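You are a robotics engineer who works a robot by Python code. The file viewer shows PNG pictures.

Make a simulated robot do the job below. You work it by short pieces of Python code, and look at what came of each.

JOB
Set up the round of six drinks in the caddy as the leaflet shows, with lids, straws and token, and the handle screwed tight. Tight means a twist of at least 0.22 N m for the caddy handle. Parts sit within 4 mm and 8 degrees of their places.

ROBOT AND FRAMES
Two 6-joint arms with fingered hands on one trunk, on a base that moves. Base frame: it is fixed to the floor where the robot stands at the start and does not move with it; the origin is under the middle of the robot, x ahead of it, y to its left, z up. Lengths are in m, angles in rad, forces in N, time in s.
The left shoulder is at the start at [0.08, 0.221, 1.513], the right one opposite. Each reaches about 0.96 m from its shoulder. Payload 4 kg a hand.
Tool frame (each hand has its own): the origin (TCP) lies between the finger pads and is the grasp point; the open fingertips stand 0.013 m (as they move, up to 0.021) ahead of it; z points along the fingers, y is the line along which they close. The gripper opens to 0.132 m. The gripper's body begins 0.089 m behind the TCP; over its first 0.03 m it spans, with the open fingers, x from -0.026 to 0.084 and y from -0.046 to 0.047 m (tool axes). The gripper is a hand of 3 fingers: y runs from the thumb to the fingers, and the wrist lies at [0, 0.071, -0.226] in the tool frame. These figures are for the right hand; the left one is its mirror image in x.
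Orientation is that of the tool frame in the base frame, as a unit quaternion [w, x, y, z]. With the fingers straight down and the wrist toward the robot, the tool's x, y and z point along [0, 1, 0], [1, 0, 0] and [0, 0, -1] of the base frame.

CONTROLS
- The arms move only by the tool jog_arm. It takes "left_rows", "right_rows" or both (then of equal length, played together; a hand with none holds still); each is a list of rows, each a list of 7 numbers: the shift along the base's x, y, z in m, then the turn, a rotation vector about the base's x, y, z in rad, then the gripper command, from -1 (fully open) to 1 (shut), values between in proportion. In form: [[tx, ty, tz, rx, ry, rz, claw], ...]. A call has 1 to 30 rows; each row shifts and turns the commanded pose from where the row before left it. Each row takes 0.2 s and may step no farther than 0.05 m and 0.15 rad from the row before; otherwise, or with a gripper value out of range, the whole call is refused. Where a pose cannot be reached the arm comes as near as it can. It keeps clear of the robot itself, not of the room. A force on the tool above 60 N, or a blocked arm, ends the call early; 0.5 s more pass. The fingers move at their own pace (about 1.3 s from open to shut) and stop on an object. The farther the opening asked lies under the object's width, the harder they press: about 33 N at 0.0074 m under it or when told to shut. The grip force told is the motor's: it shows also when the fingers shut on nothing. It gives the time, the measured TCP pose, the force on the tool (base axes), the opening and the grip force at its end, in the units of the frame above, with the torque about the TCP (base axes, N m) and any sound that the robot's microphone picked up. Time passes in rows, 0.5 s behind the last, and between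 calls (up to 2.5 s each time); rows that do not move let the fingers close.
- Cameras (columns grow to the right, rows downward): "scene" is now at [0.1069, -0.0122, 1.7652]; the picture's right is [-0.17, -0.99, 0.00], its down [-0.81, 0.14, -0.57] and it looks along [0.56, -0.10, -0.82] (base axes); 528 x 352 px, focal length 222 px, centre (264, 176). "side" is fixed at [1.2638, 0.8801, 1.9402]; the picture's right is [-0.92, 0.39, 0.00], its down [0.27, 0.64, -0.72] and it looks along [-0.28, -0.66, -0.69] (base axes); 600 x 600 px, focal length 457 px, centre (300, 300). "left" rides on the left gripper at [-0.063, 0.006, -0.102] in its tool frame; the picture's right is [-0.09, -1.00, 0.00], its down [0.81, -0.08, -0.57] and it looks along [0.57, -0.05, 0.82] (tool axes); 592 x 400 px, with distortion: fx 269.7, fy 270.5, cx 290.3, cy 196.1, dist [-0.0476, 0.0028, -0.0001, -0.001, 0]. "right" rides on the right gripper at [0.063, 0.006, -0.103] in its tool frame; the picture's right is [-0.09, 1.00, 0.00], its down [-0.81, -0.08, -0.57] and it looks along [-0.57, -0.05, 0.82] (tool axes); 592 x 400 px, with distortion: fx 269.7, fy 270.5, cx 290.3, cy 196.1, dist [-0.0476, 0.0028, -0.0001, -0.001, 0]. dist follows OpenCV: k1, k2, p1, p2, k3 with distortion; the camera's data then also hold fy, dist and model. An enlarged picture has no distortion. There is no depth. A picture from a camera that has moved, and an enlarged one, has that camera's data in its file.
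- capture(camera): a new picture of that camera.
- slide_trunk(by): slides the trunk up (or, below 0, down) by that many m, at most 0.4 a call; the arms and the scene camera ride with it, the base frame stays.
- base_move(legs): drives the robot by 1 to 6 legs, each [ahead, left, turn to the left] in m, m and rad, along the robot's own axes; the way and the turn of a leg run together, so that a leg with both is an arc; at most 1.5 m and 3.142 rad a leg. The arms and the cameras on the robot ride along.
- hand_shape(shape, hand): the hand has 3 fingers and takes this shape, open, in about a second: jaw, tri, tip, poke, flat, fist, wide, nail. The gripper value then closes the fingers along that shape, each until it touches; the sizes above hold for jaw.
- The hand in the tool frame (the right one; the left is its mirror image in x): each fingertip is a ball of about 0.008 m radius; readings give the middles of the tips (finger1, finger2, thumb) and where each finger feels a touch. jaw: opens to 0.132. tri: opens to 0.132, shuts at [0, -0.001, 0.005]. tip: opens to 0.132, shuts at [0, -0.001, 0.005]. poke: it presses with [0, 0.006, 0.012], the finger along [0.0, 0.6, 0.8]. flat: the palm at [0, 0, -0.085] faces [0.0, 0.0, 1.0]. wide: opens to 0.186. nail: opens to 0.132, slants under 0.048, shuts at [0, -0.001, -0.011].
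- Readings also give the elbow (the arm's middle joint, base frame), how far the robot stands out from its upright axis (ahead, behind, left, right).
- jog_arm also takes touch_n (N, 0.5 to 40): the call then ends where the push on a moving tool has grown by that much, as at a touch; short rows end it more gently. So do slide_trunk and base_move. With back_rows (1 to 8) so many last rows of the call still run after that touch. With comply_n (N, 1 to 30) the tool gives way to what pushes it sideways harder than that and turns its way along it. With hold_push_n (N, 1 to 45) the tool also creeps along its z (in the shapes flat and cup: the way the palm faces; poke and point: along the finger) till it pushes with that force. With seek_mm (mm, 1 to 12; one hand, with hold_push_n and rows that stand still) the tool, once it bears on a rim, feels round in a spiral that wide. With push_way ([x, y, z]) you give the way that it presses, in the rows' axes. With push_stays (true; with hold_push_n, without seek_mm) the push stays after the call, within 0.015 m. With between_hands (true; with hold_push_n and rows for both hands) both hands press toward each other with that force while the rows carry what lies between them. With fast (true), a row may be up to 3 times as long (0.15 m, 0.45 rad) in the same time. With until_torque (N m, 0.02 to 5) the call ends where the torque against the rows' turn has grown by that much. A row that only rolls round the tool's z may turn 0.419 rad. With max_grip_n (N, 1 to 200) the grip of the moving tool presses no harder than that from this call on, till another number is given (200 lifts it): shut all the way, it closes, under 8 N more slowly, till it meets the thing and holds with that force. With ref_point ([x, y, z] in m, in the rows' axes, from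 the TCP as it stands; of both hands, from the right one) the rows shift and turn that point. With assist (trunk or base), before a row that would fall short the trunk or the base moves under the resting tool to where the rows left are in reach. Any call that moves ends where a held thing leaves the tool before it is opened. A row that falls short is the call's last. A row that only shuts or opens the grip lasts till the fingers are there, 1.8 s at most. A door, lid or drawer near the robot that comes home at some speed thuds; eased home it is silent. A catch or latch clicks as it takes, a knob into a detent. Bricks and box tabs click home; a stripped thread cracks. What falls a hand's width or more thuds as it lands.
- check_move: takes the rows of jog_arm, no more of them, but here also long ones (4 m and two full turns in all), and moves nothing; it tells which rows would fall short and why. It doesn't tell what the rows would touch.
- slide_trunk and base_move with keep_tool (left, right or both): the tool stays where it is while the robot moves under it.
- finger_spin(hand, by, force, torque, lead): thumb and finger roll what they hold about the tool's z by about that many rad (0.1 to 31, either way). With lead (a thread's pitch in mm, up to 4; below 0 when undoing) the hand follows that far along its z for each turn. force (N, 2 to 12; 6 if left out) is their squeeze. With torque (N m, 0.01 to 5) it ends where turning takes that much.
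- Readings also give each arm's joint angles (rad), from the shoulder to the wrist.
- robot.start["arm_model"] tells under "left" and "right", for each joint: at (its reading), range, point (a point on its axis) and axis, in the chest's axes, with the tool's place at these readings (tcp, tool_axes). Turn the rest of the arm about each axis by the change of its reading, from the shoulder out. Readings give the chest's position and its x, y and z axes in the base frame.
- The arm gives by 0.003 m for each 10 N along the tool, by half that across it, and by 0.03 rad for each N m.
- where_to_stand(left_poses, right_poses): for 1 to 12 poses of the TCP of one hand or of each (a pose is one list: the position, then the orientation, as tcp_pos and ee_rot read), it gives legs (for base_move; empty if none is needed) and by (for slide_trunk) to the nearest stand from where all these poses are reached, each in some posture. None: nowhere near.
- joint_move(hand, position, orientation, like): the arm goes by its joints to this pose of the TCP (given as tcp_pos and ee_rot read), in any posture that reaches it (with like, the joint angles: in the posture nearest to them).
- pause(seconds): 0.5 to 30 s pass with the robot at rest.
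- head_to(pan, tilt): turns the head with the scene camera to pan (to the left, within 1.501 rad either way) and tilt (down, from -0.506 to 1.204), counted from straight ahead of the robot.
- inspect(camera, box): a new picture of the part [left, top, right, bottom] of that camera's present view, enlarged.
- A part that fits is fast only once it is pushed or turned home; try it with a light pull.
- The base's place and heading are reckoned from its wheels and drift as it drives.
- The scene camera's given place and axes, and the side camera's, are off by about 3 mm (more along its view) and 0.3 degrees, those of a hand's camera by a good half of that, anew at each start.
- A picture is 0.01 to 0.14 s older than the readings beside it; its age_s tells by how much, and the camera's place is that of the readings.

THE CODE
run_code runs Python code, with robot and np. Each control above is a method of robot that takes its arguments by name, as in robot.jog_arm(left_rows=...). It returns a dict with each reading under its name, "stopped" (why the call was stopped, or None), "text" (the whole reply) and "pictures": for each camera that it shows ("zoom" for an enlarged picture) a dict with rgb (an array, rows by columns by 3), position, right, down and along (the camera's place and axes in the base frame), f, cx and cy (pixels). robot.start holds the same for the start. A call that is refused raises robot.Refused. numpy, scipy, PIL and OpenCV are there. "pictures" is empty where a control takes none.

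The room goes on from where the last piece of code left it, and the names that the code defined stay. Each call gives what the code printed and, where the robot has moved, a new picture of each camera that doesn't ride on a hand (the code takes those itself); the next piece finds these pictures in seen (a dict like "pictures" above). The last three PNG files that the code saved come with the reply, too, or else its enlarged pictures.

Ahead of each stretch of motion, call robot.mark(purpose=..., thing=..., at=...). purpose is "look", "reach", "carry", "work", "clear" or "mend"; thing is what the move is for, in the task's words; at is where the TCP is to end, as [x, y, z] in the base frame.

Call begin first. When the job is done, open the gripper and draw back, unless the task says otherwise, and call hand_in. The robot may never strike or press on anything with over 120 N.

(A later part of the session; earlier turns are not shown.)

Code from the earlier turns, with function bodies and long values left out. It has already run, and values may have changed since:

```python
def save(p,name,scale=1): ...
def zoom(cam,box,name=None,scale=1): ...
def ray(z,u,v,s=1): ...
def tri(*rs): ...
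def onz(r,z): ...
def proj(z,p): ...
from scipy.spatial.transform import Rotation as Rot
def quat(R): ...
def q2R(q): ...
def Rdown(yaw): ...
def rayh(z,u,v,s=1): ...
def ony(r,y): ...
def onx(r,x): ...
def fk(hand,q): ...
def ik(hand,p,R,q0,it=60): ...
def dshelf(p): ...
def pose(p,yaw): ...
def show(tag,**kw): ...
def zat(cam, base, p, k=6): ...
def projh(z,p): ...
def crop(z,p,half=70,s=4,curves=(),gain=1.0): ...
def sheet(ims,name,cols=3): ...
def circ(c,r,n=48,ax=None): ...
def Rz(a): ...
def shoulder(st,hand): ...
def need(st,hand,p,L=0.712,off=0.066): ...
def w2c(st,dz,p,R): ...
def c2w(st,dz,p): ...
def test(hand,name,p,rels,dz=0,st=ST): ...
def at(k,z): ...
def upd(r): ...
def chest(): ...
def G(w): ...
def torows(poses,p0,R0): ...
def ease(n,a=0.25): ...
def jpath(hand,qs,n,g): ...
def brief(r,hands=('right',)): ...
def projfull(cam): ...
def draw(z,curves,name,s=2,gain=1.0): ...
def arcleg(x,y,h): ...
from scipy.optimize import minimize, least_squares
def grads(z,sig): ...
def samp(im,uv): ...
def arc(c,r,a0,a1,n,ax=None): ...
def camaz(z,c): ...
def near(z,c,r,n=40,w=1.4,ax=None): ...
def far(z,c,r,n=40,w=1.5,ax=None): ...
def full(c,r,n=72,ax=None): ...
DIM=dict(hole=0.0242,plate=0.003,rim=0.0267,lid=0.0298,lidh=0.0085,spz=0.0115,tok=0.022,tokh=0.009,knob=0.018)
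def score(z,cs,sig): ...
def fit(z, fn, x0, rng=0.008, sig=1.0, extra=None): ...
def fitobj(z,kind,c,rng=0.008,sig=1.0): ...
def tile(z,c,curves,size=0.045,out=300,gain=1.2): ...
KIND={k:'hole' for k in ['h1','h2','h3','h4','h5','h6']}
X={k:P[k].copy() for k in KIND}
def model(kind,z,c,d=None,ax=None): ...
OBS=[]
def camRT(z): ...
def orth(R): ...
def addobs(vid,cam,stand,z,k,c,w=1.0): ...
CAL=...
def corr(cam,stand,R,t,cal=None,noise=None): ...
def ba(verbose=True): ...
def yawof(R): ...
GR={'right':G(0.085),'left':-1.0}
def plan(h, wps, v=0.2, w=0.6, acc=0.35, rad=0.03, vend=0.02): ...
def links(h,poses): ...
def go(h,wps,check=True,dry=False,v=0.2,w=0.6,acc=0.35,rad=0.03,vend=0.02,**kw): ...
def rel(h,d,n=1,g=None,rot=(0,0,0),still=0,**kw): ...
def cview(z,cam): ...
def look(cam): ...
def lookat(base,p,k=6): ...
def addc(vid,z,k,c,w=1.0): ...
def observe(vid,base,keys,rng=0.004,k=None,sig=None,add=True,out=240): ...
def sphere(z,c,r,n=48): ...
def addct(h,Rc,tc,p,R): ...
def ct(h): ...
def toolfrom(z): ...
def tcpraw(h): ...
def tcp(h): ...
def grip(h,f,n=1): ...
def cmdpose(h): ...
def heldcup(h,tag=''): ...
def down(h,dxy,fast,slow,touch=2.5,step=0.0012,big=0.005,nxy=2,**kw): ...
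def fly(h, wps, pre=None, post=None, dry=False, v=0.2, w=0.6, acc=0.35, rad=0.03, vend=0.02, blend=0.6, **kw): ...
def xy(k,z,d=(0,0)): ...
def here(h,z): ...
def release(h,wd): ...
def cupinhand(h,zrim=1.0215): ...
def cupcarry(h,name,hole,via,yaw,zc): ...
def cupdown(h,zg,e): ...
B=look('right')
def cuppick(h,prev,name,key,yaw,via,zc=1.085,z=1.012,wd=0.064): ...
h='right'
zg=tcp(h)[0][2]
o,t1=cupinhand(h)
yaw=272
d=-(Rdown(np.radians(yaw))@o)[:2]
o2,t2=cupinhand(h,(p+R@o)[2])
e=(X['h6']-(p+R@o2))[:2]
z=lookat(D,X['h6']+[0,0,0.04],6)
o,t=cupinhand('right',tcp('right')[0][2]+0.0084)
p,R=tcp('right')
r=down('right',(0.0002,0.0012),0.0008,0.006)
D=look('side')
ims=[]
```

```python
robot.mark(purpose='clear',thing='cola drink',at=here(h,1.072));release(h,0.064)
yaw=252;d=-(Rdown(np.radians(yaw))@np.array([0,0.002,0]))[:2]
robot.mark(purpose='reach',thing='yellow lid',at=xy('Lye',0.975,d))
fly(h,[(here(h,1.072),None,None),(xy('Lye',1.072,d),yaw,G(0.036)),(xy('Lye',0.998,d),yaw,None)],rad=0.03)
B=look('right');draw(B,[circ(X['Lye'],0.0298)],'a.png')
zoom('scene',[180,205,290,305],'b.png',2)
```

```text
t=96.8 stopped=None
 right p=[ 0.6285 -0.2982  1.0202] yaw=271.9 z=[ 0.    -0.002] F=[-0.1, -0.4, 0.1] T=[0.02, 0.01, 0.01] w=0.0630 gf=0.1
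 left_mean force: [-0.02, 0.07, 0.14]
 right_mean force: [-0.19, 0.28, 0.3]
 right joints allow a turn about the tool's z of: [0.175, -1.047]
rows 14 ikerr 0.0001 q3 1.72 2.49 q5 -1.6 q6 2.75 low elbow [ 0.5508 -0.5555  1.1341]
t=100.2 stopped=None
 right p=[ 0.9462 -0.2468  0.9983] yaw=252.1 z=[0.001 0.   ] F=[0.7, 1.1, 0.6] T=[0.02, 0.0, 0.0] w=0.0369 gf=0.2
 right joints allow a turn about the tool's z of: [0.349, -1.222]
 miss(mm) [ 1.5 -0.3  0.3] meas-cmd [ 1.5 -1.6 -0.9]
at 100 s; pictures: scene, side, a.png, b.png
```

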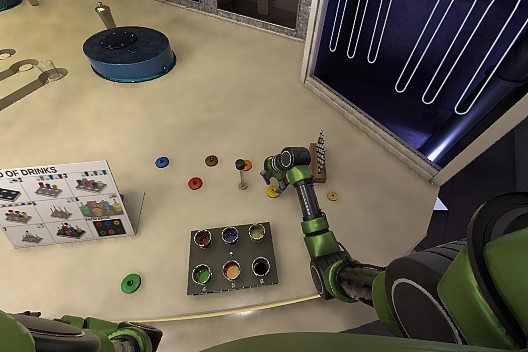

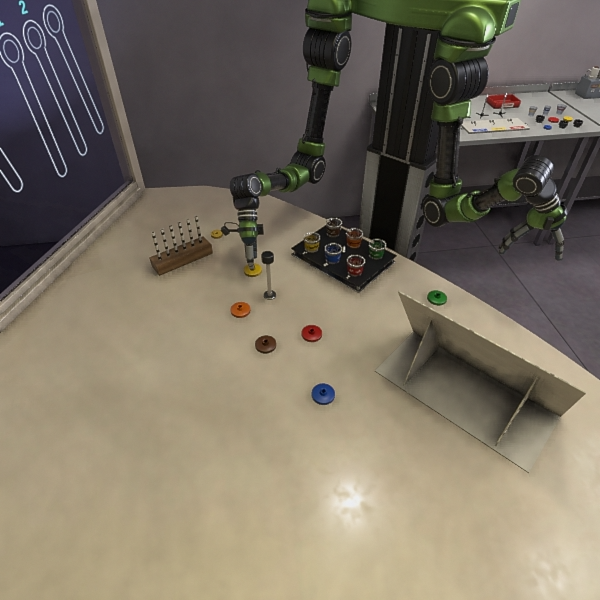

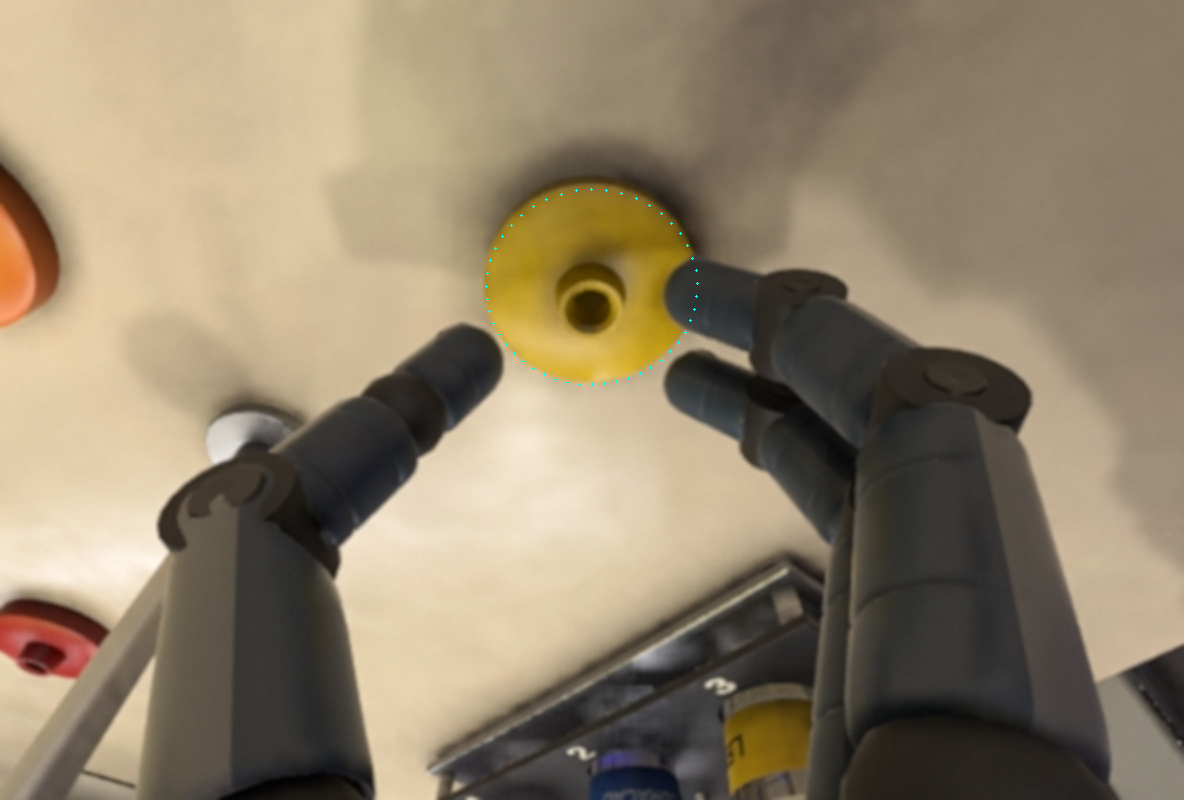

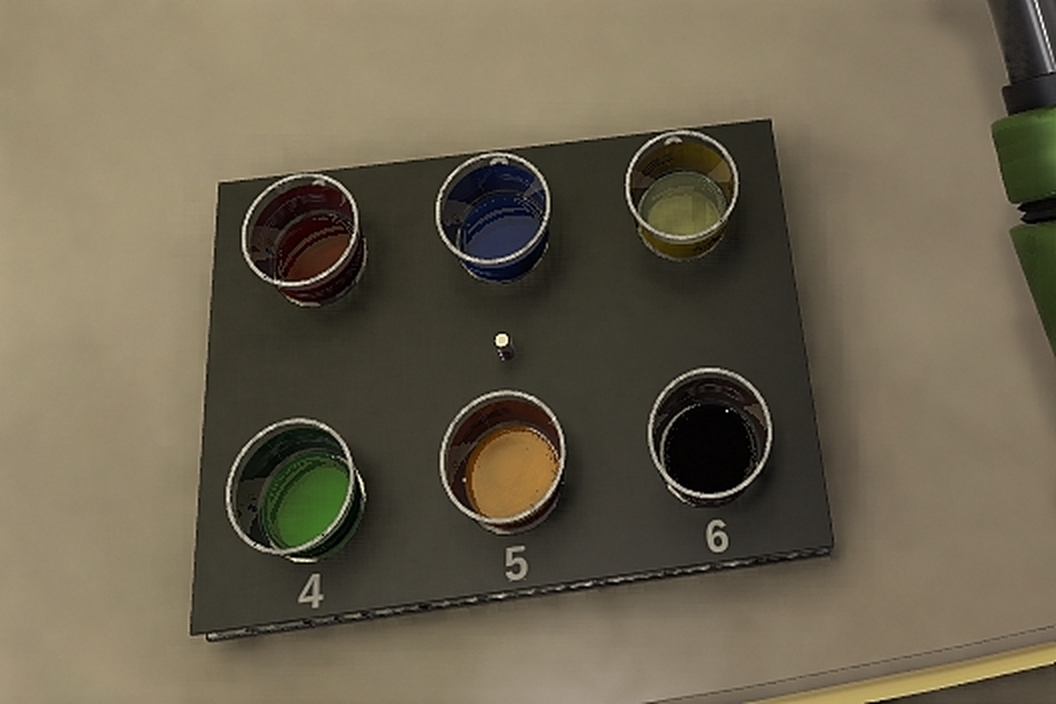

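```python
_model1=model
def model(kind,z,c,d=None,ax=None):
    if kind=='cupc': kind='cup'
    return _model1(kind,z,c,d,ax)
CAL['z']['cupc']=1.0305
for i in range(1,7): KIND['c%d'%i]='cupc';X['c%d'%i]=np.r_[X['h%d'%i][:2],1.0305]
CK=['c%d'%i for i in range(1,7)]
i1,_=observe('r5',B,['Lye'],out=400)
S=look('scene');i2,_=observe('sc3',S,CK+['Lgr','Lbl','Lre','Lbr','token'],out=200)
D=look('side');i3,_=observe('side',D,CK,out=200)
ba()
for i in range(1,7): print(i,X['c%d'%i],(X['c%d'%i]-X['h%d'%i])*1000)
print(X['Lye'])
B=look('right');z=lookat(B,X['Lye'],3);c,s=fitobj(z,'lid',X['Lye'],0.002,2.0);print(c)
fn=lambda x:[(full(np.r_[x[:2],c[2]+0.0115],x[2]),'e')]
for r0 in [0.0058,0.0072,0.0088]:
    x,s=fit(z,fn,[c[0],c[1],r0],0.0008,1.5);print(r0,x,(x[:2]-c[:2])*1000,s)
sheet([tile(z,c,model('lid',z,c)+fn(x),size=0.035,out=700)],'a.png');sheet(i2[:6]+i3,'b.png',6)
```

```text
r5 Lye d(mm) [0.7 0.1] score 0.35
sc3 c1 d(mm) [ 0.  -0.7] score 0.71
sc3 c2 d(mm) [-0.5 -1.1] score 0.71
sc3 c3 d(mm) [-0.3 -1.3] score 0.66
sc3 c4 d(mm) [0.1 0.1] score 0.70
sc3 c5 d(mm) [ 0.9 -0.5] score 0.70
sc3 c6 d(mm) [-0.2 -1.3] score 0.79
sc3 Lgr d(mm) [ 0. -0.] score 0.54
sc3 Lbl d(mm) [0. 0.] score 0.58
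sc3 Lre d(mm) [-0.  0.] score 0.59
sc3 Lbr d(mm) [-0.   0.1] score 0.60
sc3 token d(mm) [-0.   0.1] score 0.36
side c1 d(mm) [ 0.7 -0.8] score 0.74
side c2 d(mm) [ 0.2 -1.3] score 0.72
side c3 d(mm) [ 0.4 -1.8] score 0.57
side c4 d(mm) [ 0.6 -0.3] score 0.75
side c5 d(mm) [ 1.6 -0.7] score 0.69
side c6 d(mm) [ 0.5 -1.8] score 0.65
side rms 0.22 max 0.61 h1 noise [ 0.  -0.   0.   0.1  0.4  0.1]
sc0 rms 0.15 max 0.38 h4 noise [-0.1  0.1  0.   0.1 -0.2 -0.4]
sc1 rms 0.10 max 0.23 h2 noise [ 0.1 -0.  -0.1  0.   0.4  0.1]
r1 rms 0.09 max 0.13 h6 noise [-0.1 -0.1  0.  -0.4  0.5  0.2]
r2 rms 0.05 max 0.08 Lre noise [ 0.2 -0.3 -0.1  0.7 -0.1  1.1]
r3 rms 0.07 max 0.11 green noise [-0.3  0.4 -0.   0.2 -0.9  0.4]
sc2 rms 0.10 max 0.21 h6 noise [-0.   0.1  0.  -0.1  0.2 -0. ]
r4 rms 0.24 max 0.25 h2 noise [-0.1 -0.3  0.  -0.2  0.6 -1.5]
r5 rms 0.04 max 0.04 Lye noise [ 0.2  0.2  0.  -0.3  0.2  0. ]
sc3 rms 0.03 max 0.05 c3 noise [ 0.  -0.1 -0.  -0.   0.  -0. ]
scene [ 0.2  3.  -7.6 -0.2  4.3 -3.2]
side [ 1.3 -0.6  3.9  0.6  4.2  1.4]
right [-1.4 -0.6 -1.1 -0.4  0.7  0.8]
left [-0.  0. -0.  0.  0.  0.]
drift {0: array([ 0.0061, -0.0045,  0.0174])} z {'hole': np.float64(0.9848292000758619), 'cup': np.float64(1.0213838382237945), 'lid': np.float64(0.9606207775773934), 'tok': np.float64(0.9605692739910563), 'cupc': np.float64(1.0304405503263838)} sd xy 0.0011 sd z [0.0018 0.0018 0.0018 0.0018 0.0019]
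1 [ 0.6516 -0.0828  1.0304] [ 0.0335 -0.7027 45.6114]
2 [ 0.6908 -0.1666  1.0304] [-0.422  -1.1554 45.6114]
3 [ 0.7308 -0.2499  1.0304] [-0.2349 -1.4175 45.6114]
4 [ 0.5468 -0.132   1.0304] [ 0.0607  0.0051 45.6114]
5 [ 0.5874 -0.2158  1.0304] [ 0.8935 -0.5277 45.6114]
6 [ 0.6261 -0.3     1.0304] [-0.1923 -1.378  45.6114]
[ 0.9441 -0.2482  0.9606]
[ 0.9445 -0.2482  0.9606]
0.0058 [ 0.9448 -0.2483  0.0067] [ 0.294  -0.0632] 0.4197538495063782
0.0072 [ 0.9448 -0.2483  0.0067] [ 0.2948 -0.062 ] 0.4197545647621155
0.0088 [ 0.9452 -0.2485  0.0085] [ 0.7067 -0.3114] 0.3401714563369751
at 100 s; pictures: a.png, b.png
```

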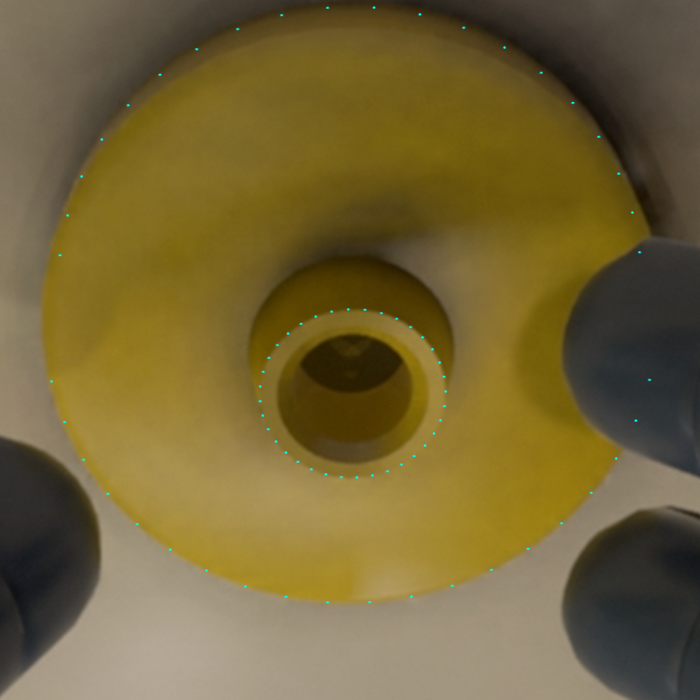

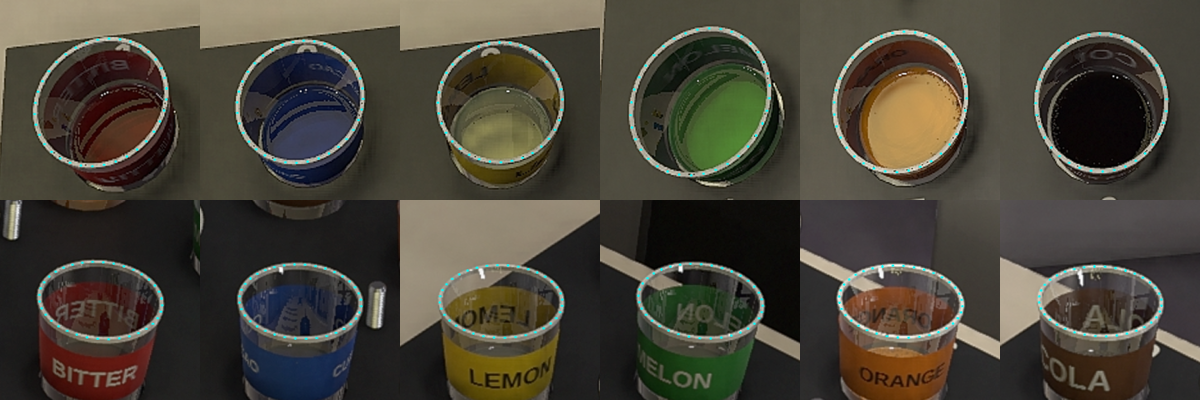

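```python
def lidonpick(h,key):
    p,R=tcp(h);B=look(h);z=lookat(B,X[key],2.5);c,s=fitobj(z,'lid',X[key],0.004,2.0)
    e=(c-(p+R@np.array([0,0.002,0])))[:2];print('lid to grasp point(mm)',e*1000,'score %.2f'%s)
    return e,tile(z,c,model('lid',z,c))
def down(h,dxy,fast,slow,touch=2.5,step=0.0012,big=0.005,nxy=2,g=None,**kw):
    g=GR[h] if g is None else g;GR[h]=g
    n1=max(1,int(np.ceil(fast/big)));n2=int(np.ceil(slow/step));nxy=min(nxy,n1)
    rows=[[float(dxy[0])/nxy*(i<nxy),float(dxy[1])/nxy*(i<nxy),-float(fast)/n1,0,0,0,g] for i in range(n1)]+[[0,0,-float(slow)/n2,0,0,0,g]]*n2
    r=upd(robot.jog_arm(**{h+'_rows':rows},touch_n=touch,**kw));brief(r,(h,));return r
e,t=lidonpick(h,'Lye')
r=down(h,e,tcp(h)[0][2]-0.9765,0.007,touch=2.0,g=G(0.027));print(r[h+'_fingertips'])
e,t2=lidonpick(h,'Lye');sheet([t,t2],'a.png')
```

```text
lid to grasp point(mm) [-1.1717  0.5875] score 0.35
t=102.6 stopped=stopped in row 9 (right hand): the force on the tool changed by as much as was asked; the commanded pose now lies on the row's line, as far along as the tool got
 right p=[ 0.9439 -0.2464  0.9757] yaw=252.2 z=[ 0.001 -0.   ] F=[0.4, 0.2, -0.1] T=[-0.02, 0.01, 0.03] w=0.0279 gf=0.1
 right joints allow a turn about the tool's z of: [0.349, -1.222]
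 stopped in row 9 (right hand): the force on the tool changed by as much as was asked; the commanded pose now lies on the row's line, as far along as the tool got
[[0.012, 0.0213, 0.0054], [-0.0121, 0.0211, 0.005], [0.0007, -0.0235, 0.0037]]
lid to grasp point(mm) [0.4935 0.0717] score 0.28
at 103 s; pictures: scene, side, a.png
```

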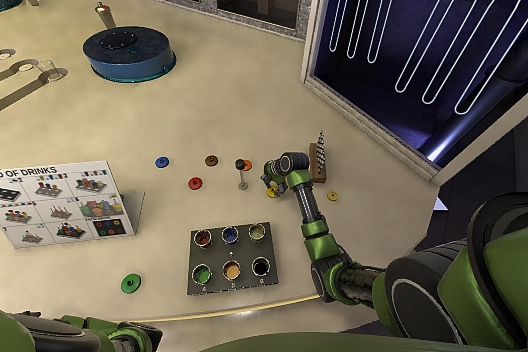

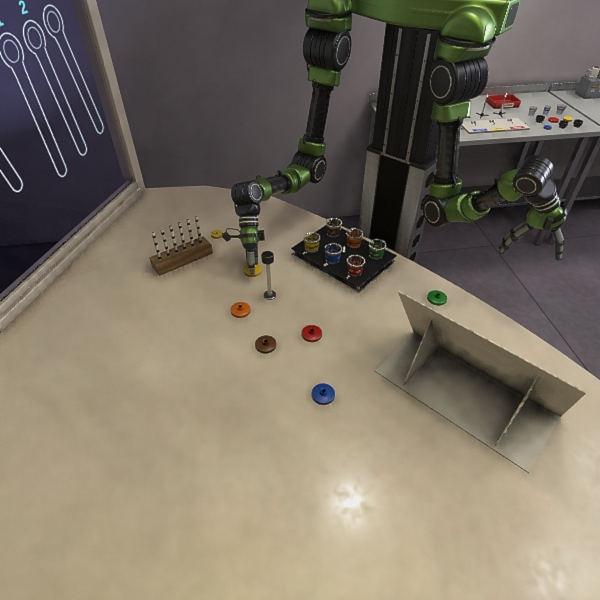

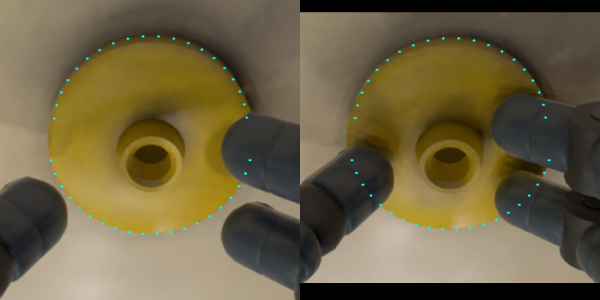

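```python
r=upd(robot.jog_arm(right_rows=[[0,0,-0.0012,0,0,0,GR[h]],[0,0,0,0,0,0,1.0]],max_grip_n=12));GR[h]=1.0;brief(r);print(r['right_fingertips'])
p,R=tcp(h);B=look(h);z=lookat(B,X['Lye'],2.5);c,s=fitobj(z,'lid',X['Lye'],0.004,2.0);print('lid in tool',R.T@(c-p)*1000)
D=look('side');zd=lookat(D,X['Lye'],6);S=look('scene');zs=lookat(S,X['Lye'],6)
sheet([tile(z,c,model('lid',z,c),out=500),tile(zd,c,[],out=500),tile(zs,c,[],out=500)],'a.png')
```

```text
t=104.0 stopped=None
 right p=[ 0.9433 -0.2455  0.9763] yaw=252.1 z=[0.002 0.002] F=[2.0, -0.2, 4.0] T=[0.03, -0.05, 0.05] w=0.0090 gf=8.3
 right_touch: [[0.0051, 0.0149, 0.0063], [-0.0073, 0.0128, 0.0055], [0.0017, -0.0069, 0.0115]]
 right joints allow a turn about the tool's z of: [0.349, -1.222]
[[0.0116, 0.0177, 0.0053], [-0.0122, 0.0175, 0.0052], [0.0005, -0.0091, 0.0038]]
lid in tool [ 0.1599  7.8416 15.6495]
at 104 s; pictures: scene, side, a.png
```

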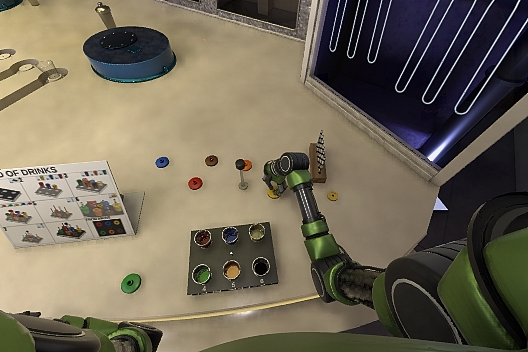

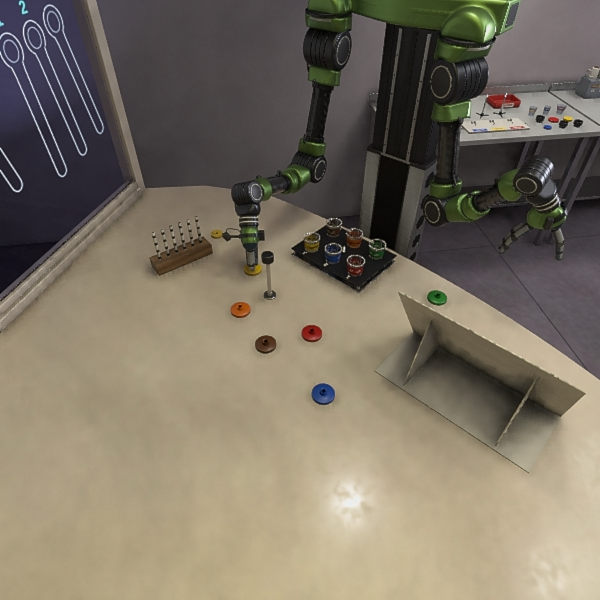

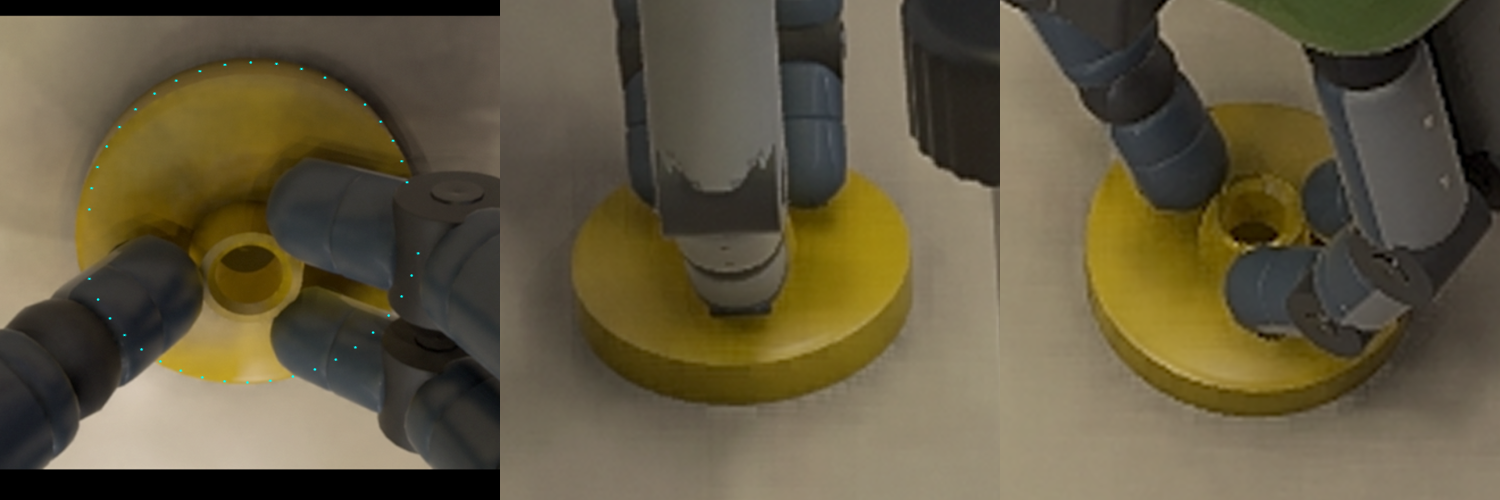

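```python
robot.mark(purpose='carry',thing='yellow lid',at=xy('c3',1.047))
r=rel(h,(0,0,0.010),n=3);print(r['right_fingertips'])
def axis(a,b): v=np.array([a,b,1.]);return v/np.linalg.norm(v)
def lidmodel(z,c,ax,spout=True):
    cs=[(far(z,c,DIM['lid'],ax=ax),'e'),(near(z,c-ax*DIM['lidh'],DIM['lid'],ax=ax),'e')]
    return cs
def fitmulti(zs,fn,x0,steps,sigs):
    # one model seen in several views
    x=np.array(x0,float)
    for mul in [2.5,1.0]:
        f=lambda x:-sum(score(z,fn(z,x),round(s*mul,1)) for z,s in zip(zs,sigs))
        for rep in range(2):
            o=minimize(f,x,method='Nelder-Mead',options=dict(initial_simplex=np.vstack([x,x+np.diag(steps)*mul/(1+rep)]),xatol=2e-5,fatol=1e-6,maxfev=700));x=o.x
    return x,-o.fun/len(zs)
p,R=tcp(h);c0=p+R@np.array([0,0.007,0.014])
B=look(h);zb=lookat(B,c0,2.5);D=look('side');zd=lookat(D,c0,6);S=look('scene');zs=lookat(S,c0,6)
fn=lambda z,x:lidmodel(z,x[:3],axis(x[3],x[4]))
x,s=fitmulti([zb,zd,zs],fn,np.r_[c0,0,0],[.001,.001,.001,.02,.02],[2,1,1]);print('lid in tool',R.T@(x[:3]-p)*1000,'tilt deg',np.degrees(x[3:]),s)
sheet([tile(z,x[:3],fn(z,x),out=500) for z in (zb,zd,zs)],'a.png')
```

```text
t=105.7 stopped=stopped in row 3 (right hand): the held thing left the tool; the commanded pose is now the measured one
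 right p=[ 0.9439 -0.2463  0.9836] yaw=251.9 z=[ 0.001 -0.001] F=[-1.3, -0.4, 0.3] T=[-0.02, -0.03, -0.02] w=0.0000 gf=0.0
 right joints allow a turn about the tool's z of: [0.349, -1.222]
 stopped in row 3 (right hand): the held thing left the tool; the commanded pose is now the measured one
[[0.0126, 0.0102, 0.0046], [-0.0122, 0.0088, 0.0053], [-0.0004, -0.0053, 0.0031]]
lid in tool [ 1.4419  4.4557 23.876 ] tilt deg [ 0.052  -4.1354] 0.3218122919400533
at 106 s; pictures: scene, side, a.png
```

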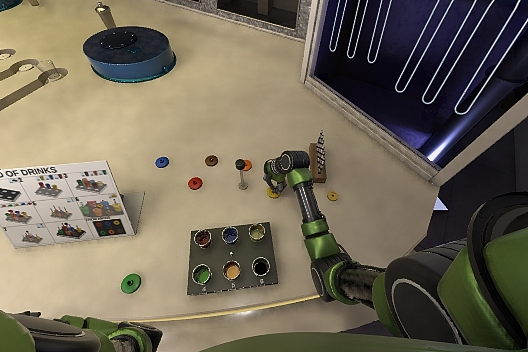

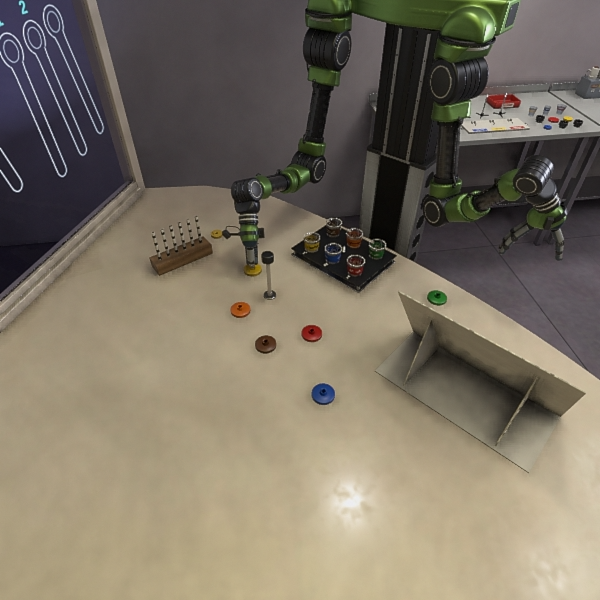

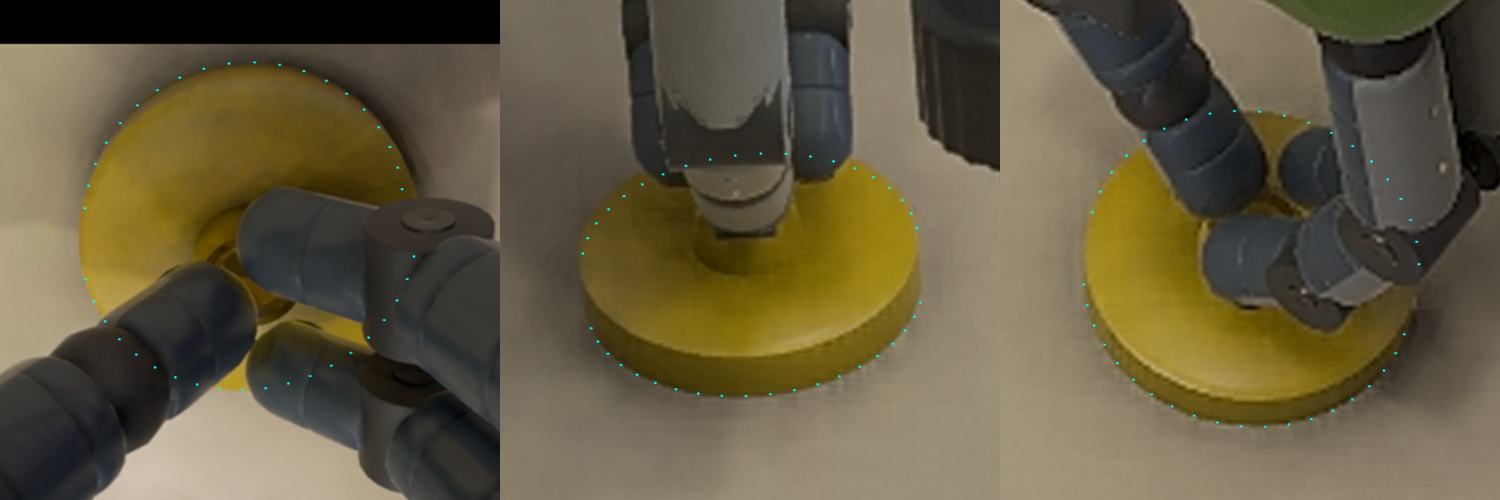

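```python
TILT=np.radians(-1.5)
def Rlid(yaw): return Rdown(np.radians(yaw))@Rot.from_rotvec([TILT,0,0]).as_matrix()
X['Lye'][:2]=x[:2];OBS[:]=OBS;KIND['Lye2']='lid';X['Lye2']=X['Lye'].copy()
robot.mark(purpose='mend',thing='yellow lid',at=xy('Lye2',0.965))
p,R=tcp(h);rv=Rot.from_matrix(Rlid(252)@R.T).as_rotvec();dd=X['Lye2'][:2]-(p+R@np.array([0,0.0015,0]))[:2]
rows=[[float(dd[0]),float(dd[1]),0]+[float(a) for a in rv]+[G(0.076)],[0,0,0,0,0,0,G(0.076)]]
r=upd(robot.jog_arm(right_rows=rows));GR[h]=G(0.076);brief(r);print(r['right_fingertips'])
def lidonpick(h,key):
    p,R=tcp(h);B=look(h);z=lookat(B,X[key],2.5);c,s=fitobj(z,'lid',X[key],0.005,2.0)
    e=(c-(p+R@np.array([0,0.0015,0.005])))[:2];print('lid',c,'to grasp point(mm)',e*1000,'score %.2f'%s)
    return e,tile(z,c,model('lid',z,c))
e,t=lidonpick(h,'Lye2')
S=look('scene');i2,_=observe('tmp',S,['Lye2'],add=False,out=300);D=look('side');i3,_=observe('tmp',D,['Lye2'],add=False,out=300)
sheet([t]+i2+i3,'a.png')
```

```text
t=106.7 stopped=None
 right p=[ 0.9433 -0.25    0.9842] yaw=252.1 z=[-0.009 -0.023] F=[-0.8, -0.6, -0.6] T=[-0.02, 0.04, -0.01] w=0.0763 gf=0.1
 right joints allow a turn about the tool's z of: [0.349, -1.222]
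[[0.0115, 0.0469, 0.0054], [-0.0118, 0.0464, 0.0045], [0.0003, -0.0456, 0.005]]
lid [ 0.9421 -0.2514  0.9606] to grasp point(mm) [-0.6158  0.142 ] score 0.35
tmp Lye2 d(mm) [-0.7 -0.8] score 0.39
tmp Lye2 d(mm) [ 0.1 -1. ] score 0.38
at 107 s; pictures: scene, side, a.png
```

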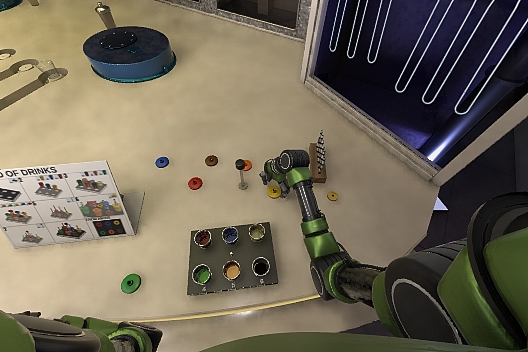

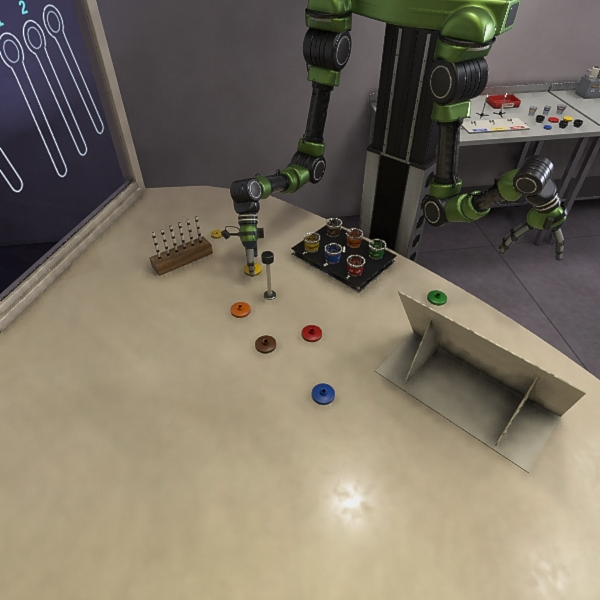

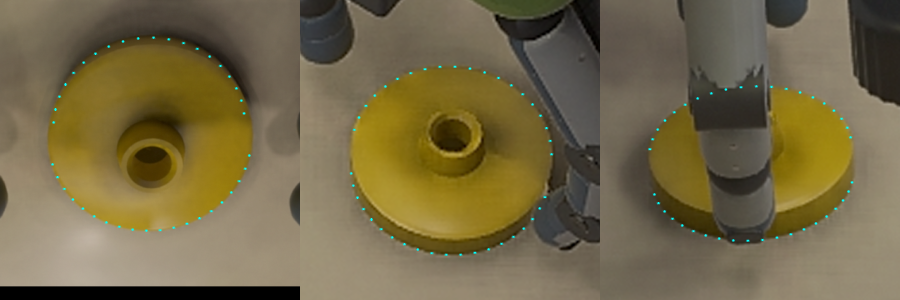

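```python
r=down(h,e,tcp(h)[0][2]-0.9685,0.008,touch=2.0)
r=grip(h,12)
def lidinhand(h,c0,zs='bds',free=False,out=400,tilt0=(0,0)):
    p,R=tcp(h);vs=[];sg=[]
    if 'b' in zs: vs.append(lookat(look(h),c0,2.3));sg.append(2)
    if 'd' in zs: vs.append(lookat(look('side'),c0,6));sg.append(1)
    if 's' in zs: vs.append(lookat(look('scene'),c0,6));sg.append(1)
    res=[]
    for z,s in zip(vs,sg):
        c,sc=fitobj(z,'lid',c0,0.004,s);res.append(c);print(' ',z['cam'],'lid in tool',np.round(R.T@(c-p)*1000,1),'world',c,'score %.2f'%sc)
    return res,[tile(z,c,model('lid',z,c),out=out) for z,c in zip(vs,res)]
cs,ims=lidinhand(h,X['Lye2']);sheet(ims,'a.png')
```

```text
t=109.4 stopped=stopped in row 11 (right hand): the force on the tool changed by as much as was asked; the commanded pose now lies on the row's line, as far along as the tool got
 right p=[ 0.9435 -0.2496  0.9656] yaw=252.1 z=[-0.008 -0.025] F=[-0.5, -0.7, -0.6] T=[0.0, 0.02, -0.02] w=0.0751 gf=0.1
 right joints allow a turn about the tool's z of: [0.349, -1.222]
 stopped in row 11 (right hand): the force on the tool changed by as much as was asked; the commanded pose now lies on the row's line, as far along as the tool got
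t=110.9 stopped=None
 right p=[ 0.9432 -0.2497  0.9654] yaw=252.1 z=[-0.008 -0.024] F=[-0.2, 0.9, 0.7] T=[0.02, 0.03, 0.05] w=0.0533 gf=12.0
 left_mean force: [0.04, -0.05, 0.1]
 right_mean force: [0.03, 0.37, 0.77]
 right_touch: [[0.0105, 0.0296, 0.0056], [-0.0106, 0.0293, 0.0066], [-0.0015, -0.029, 0.0055]]
 right joints allow a turn about the tool's z of: [0.349, -1.222]
[[0.0128, 0.035, 0.0049], [-0.0124, 0.0347, 0.0051], [-0.0001, -0.0352, 0.0033]]
  right lid in tool [-0.1  1.5  4.8] world [ 0.9426 -0.2512  0.9606] score 0.35
  side lid in tool [1.1 1.7 4.8] world [ 0.9437 -0.2518  0.9606] score 0.33
  scene lid in tool [0.1 1.8 4.8] world [ 0.9428 -0.2515  0.9606] score 0.33
at 111 s; pictures: scene, side, a.png
```

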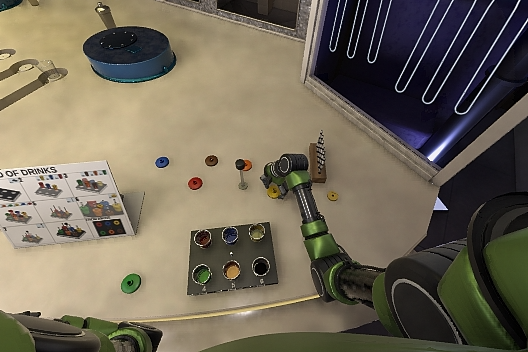

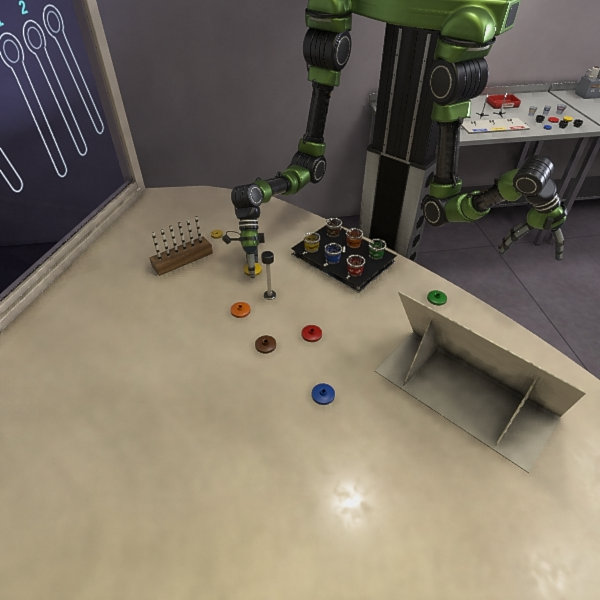

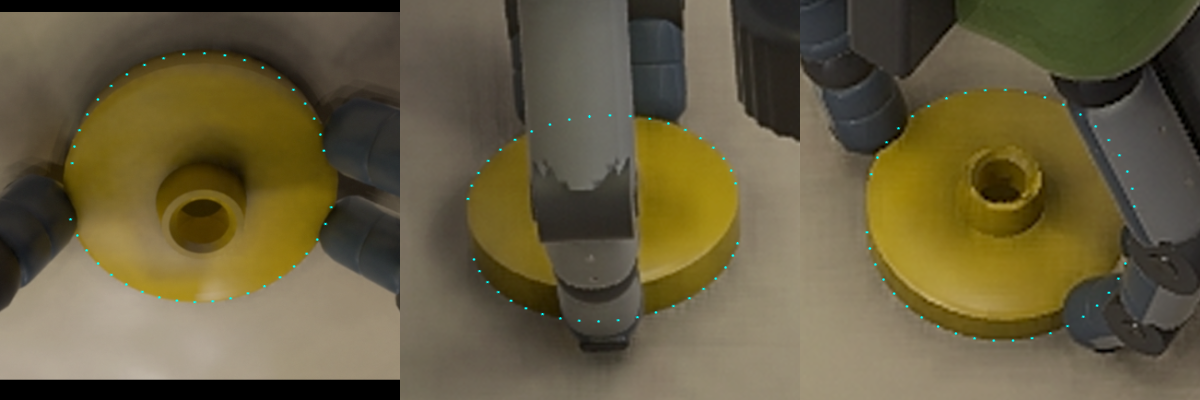

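```python
robot.mark(purpose='carry',thing='yellow lid',at=xy('c3',1.04))
r=rel(h,(0,0,0.012),n=3);print(r['right_fingertips'])
p,R=tcp(h);cs,ims=lidinhand(h,p+R@np.array([0,0.0015,0.0048]));sheet(ims,'a.png')
```

```text
t=112.1 stopped=None
 right p=[ 0.941  -0.2485  0.9763] yaw=252.1 z=[-0.01  -0.025] F=[0.1, -0.6, -0.7] T=[-0.02, -0.04, 0.0] w=0.0444 gf=11.9
 right_touch: [[0.0101, 0.0238, 0.006], [-0.0102, 0.0254, 0.0082], [-0.0028, -0.0312, 0.0135]]
 right joints allow a turn about the tool's z of: [0.349, -1.222]
[[0.0122, 0.0304, 0.0059], [-0.0115, 0.0298, 0.0047], [0.0001, -0.0294, 0.0033]]
  right lid in tool [ 2.6 -0.7  4.7] world [ 0.9437 -0.2488  0.9715] score 0.30
  side lid in tool [4.4 0.2 4.8] world [ 0.9451 -0.2502  0.9715] score 0.26
  scene lid in tool [0.6 0.1 4.8] world [ 0.9415 -0.2489  0.9715] score 0.29
at 112 s; pictures: scene, side, a.png
```

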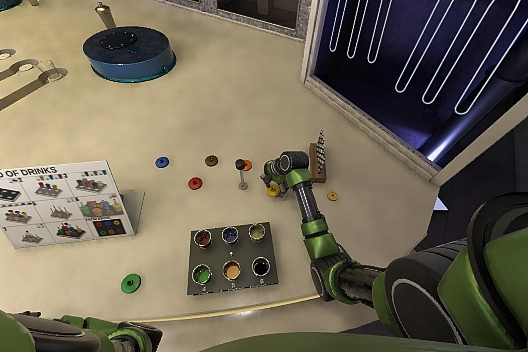

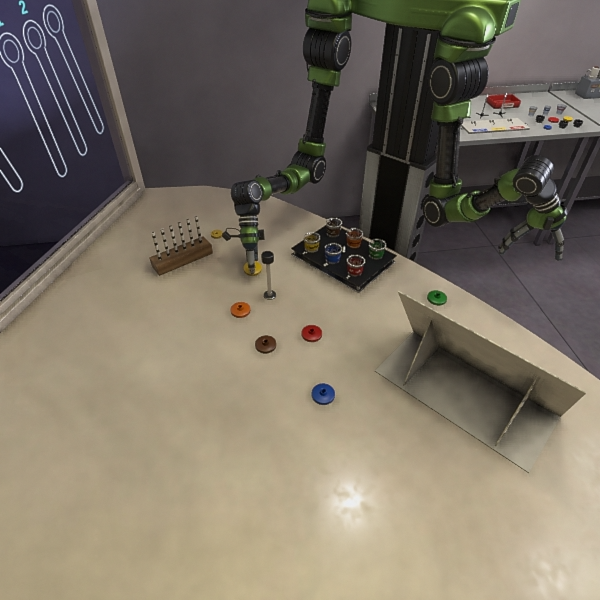

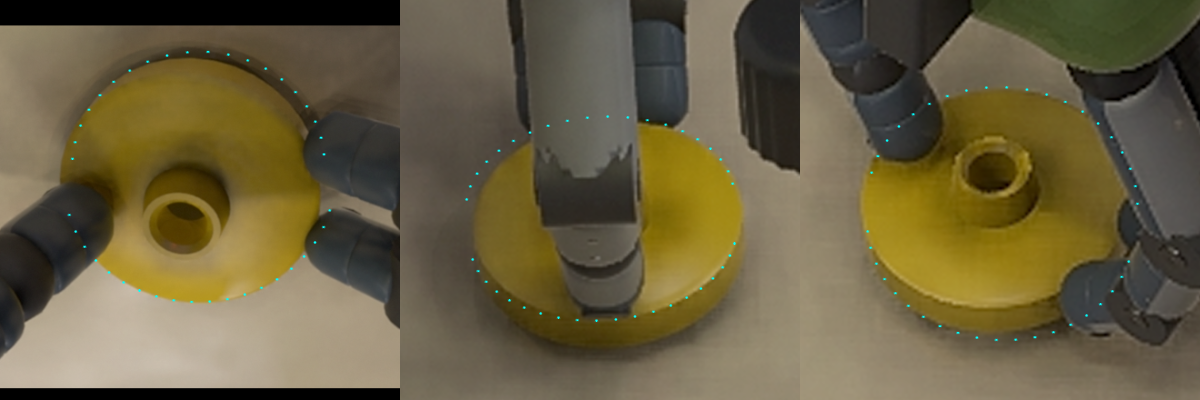

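```python
robot.mark(purpose='mend',thing='yellow lid',at=here(h,0.998))
p,R=tcp(h);rv=Rot.from_matrix(Rdown(np.radians(252))@R.T).as_rotvec()
rows=[[0,0,-0.002,0,0,0,G(0.052)],[0,0,0,0,0,0,G(0.066)]]+[[0,0,0.008]+[float(a)/3 for a in rv]+[G(0.072)]]*3
r=upd(robot.jog_arm(right_rows=rows));GR[h]=G(0.072);brief(r)
r=upd(robot.hand_shape(shape='nail',hand='right'));GR[h]=-1.0;brief(r);print(r['right_fingertips'])
e,t=lidonpick(h,'Lye2')
B=look(h);save(B,'a.png',2);D=look('side');save(lookat(D,tcp(h)[0],6),'b.png',2);sheet([t],'c.png')
```

```text
t=114.2 stopped=None
 right p=[ 0.9414 -0.2483  0.9993] yaw=252.1 z=[ 0.002 -0.001] F=[0.5, 0.8, -0.1] T=[0.01, 0.01, 0.04] w=0.0715 gf=0.1
 right joints allow a turn about the tool's z of: [0.349, -1.222]
t=115.1 stopped=None
 right p=[ 0.9415 -0.2484  0.9991] yaw=252.1 z=[ 0.001 -0.001] F=[-0.7, 0.1, 0.0] T=[-0.02, -0.04, 0.0] w=0.1319 gf=0.2
[[0.0122, 0.0738, 0.0045], [-0.0118, 0.0732, 0.0057], [0.0004, -0.076, 0.0044]]
lid [ 0.9429 -0.2454  0.9606] to grasp point(mm) [1.8635 4.3664] score 0.37
at 115 s; pictures: scene, side, a.png, b.png, c.png
```

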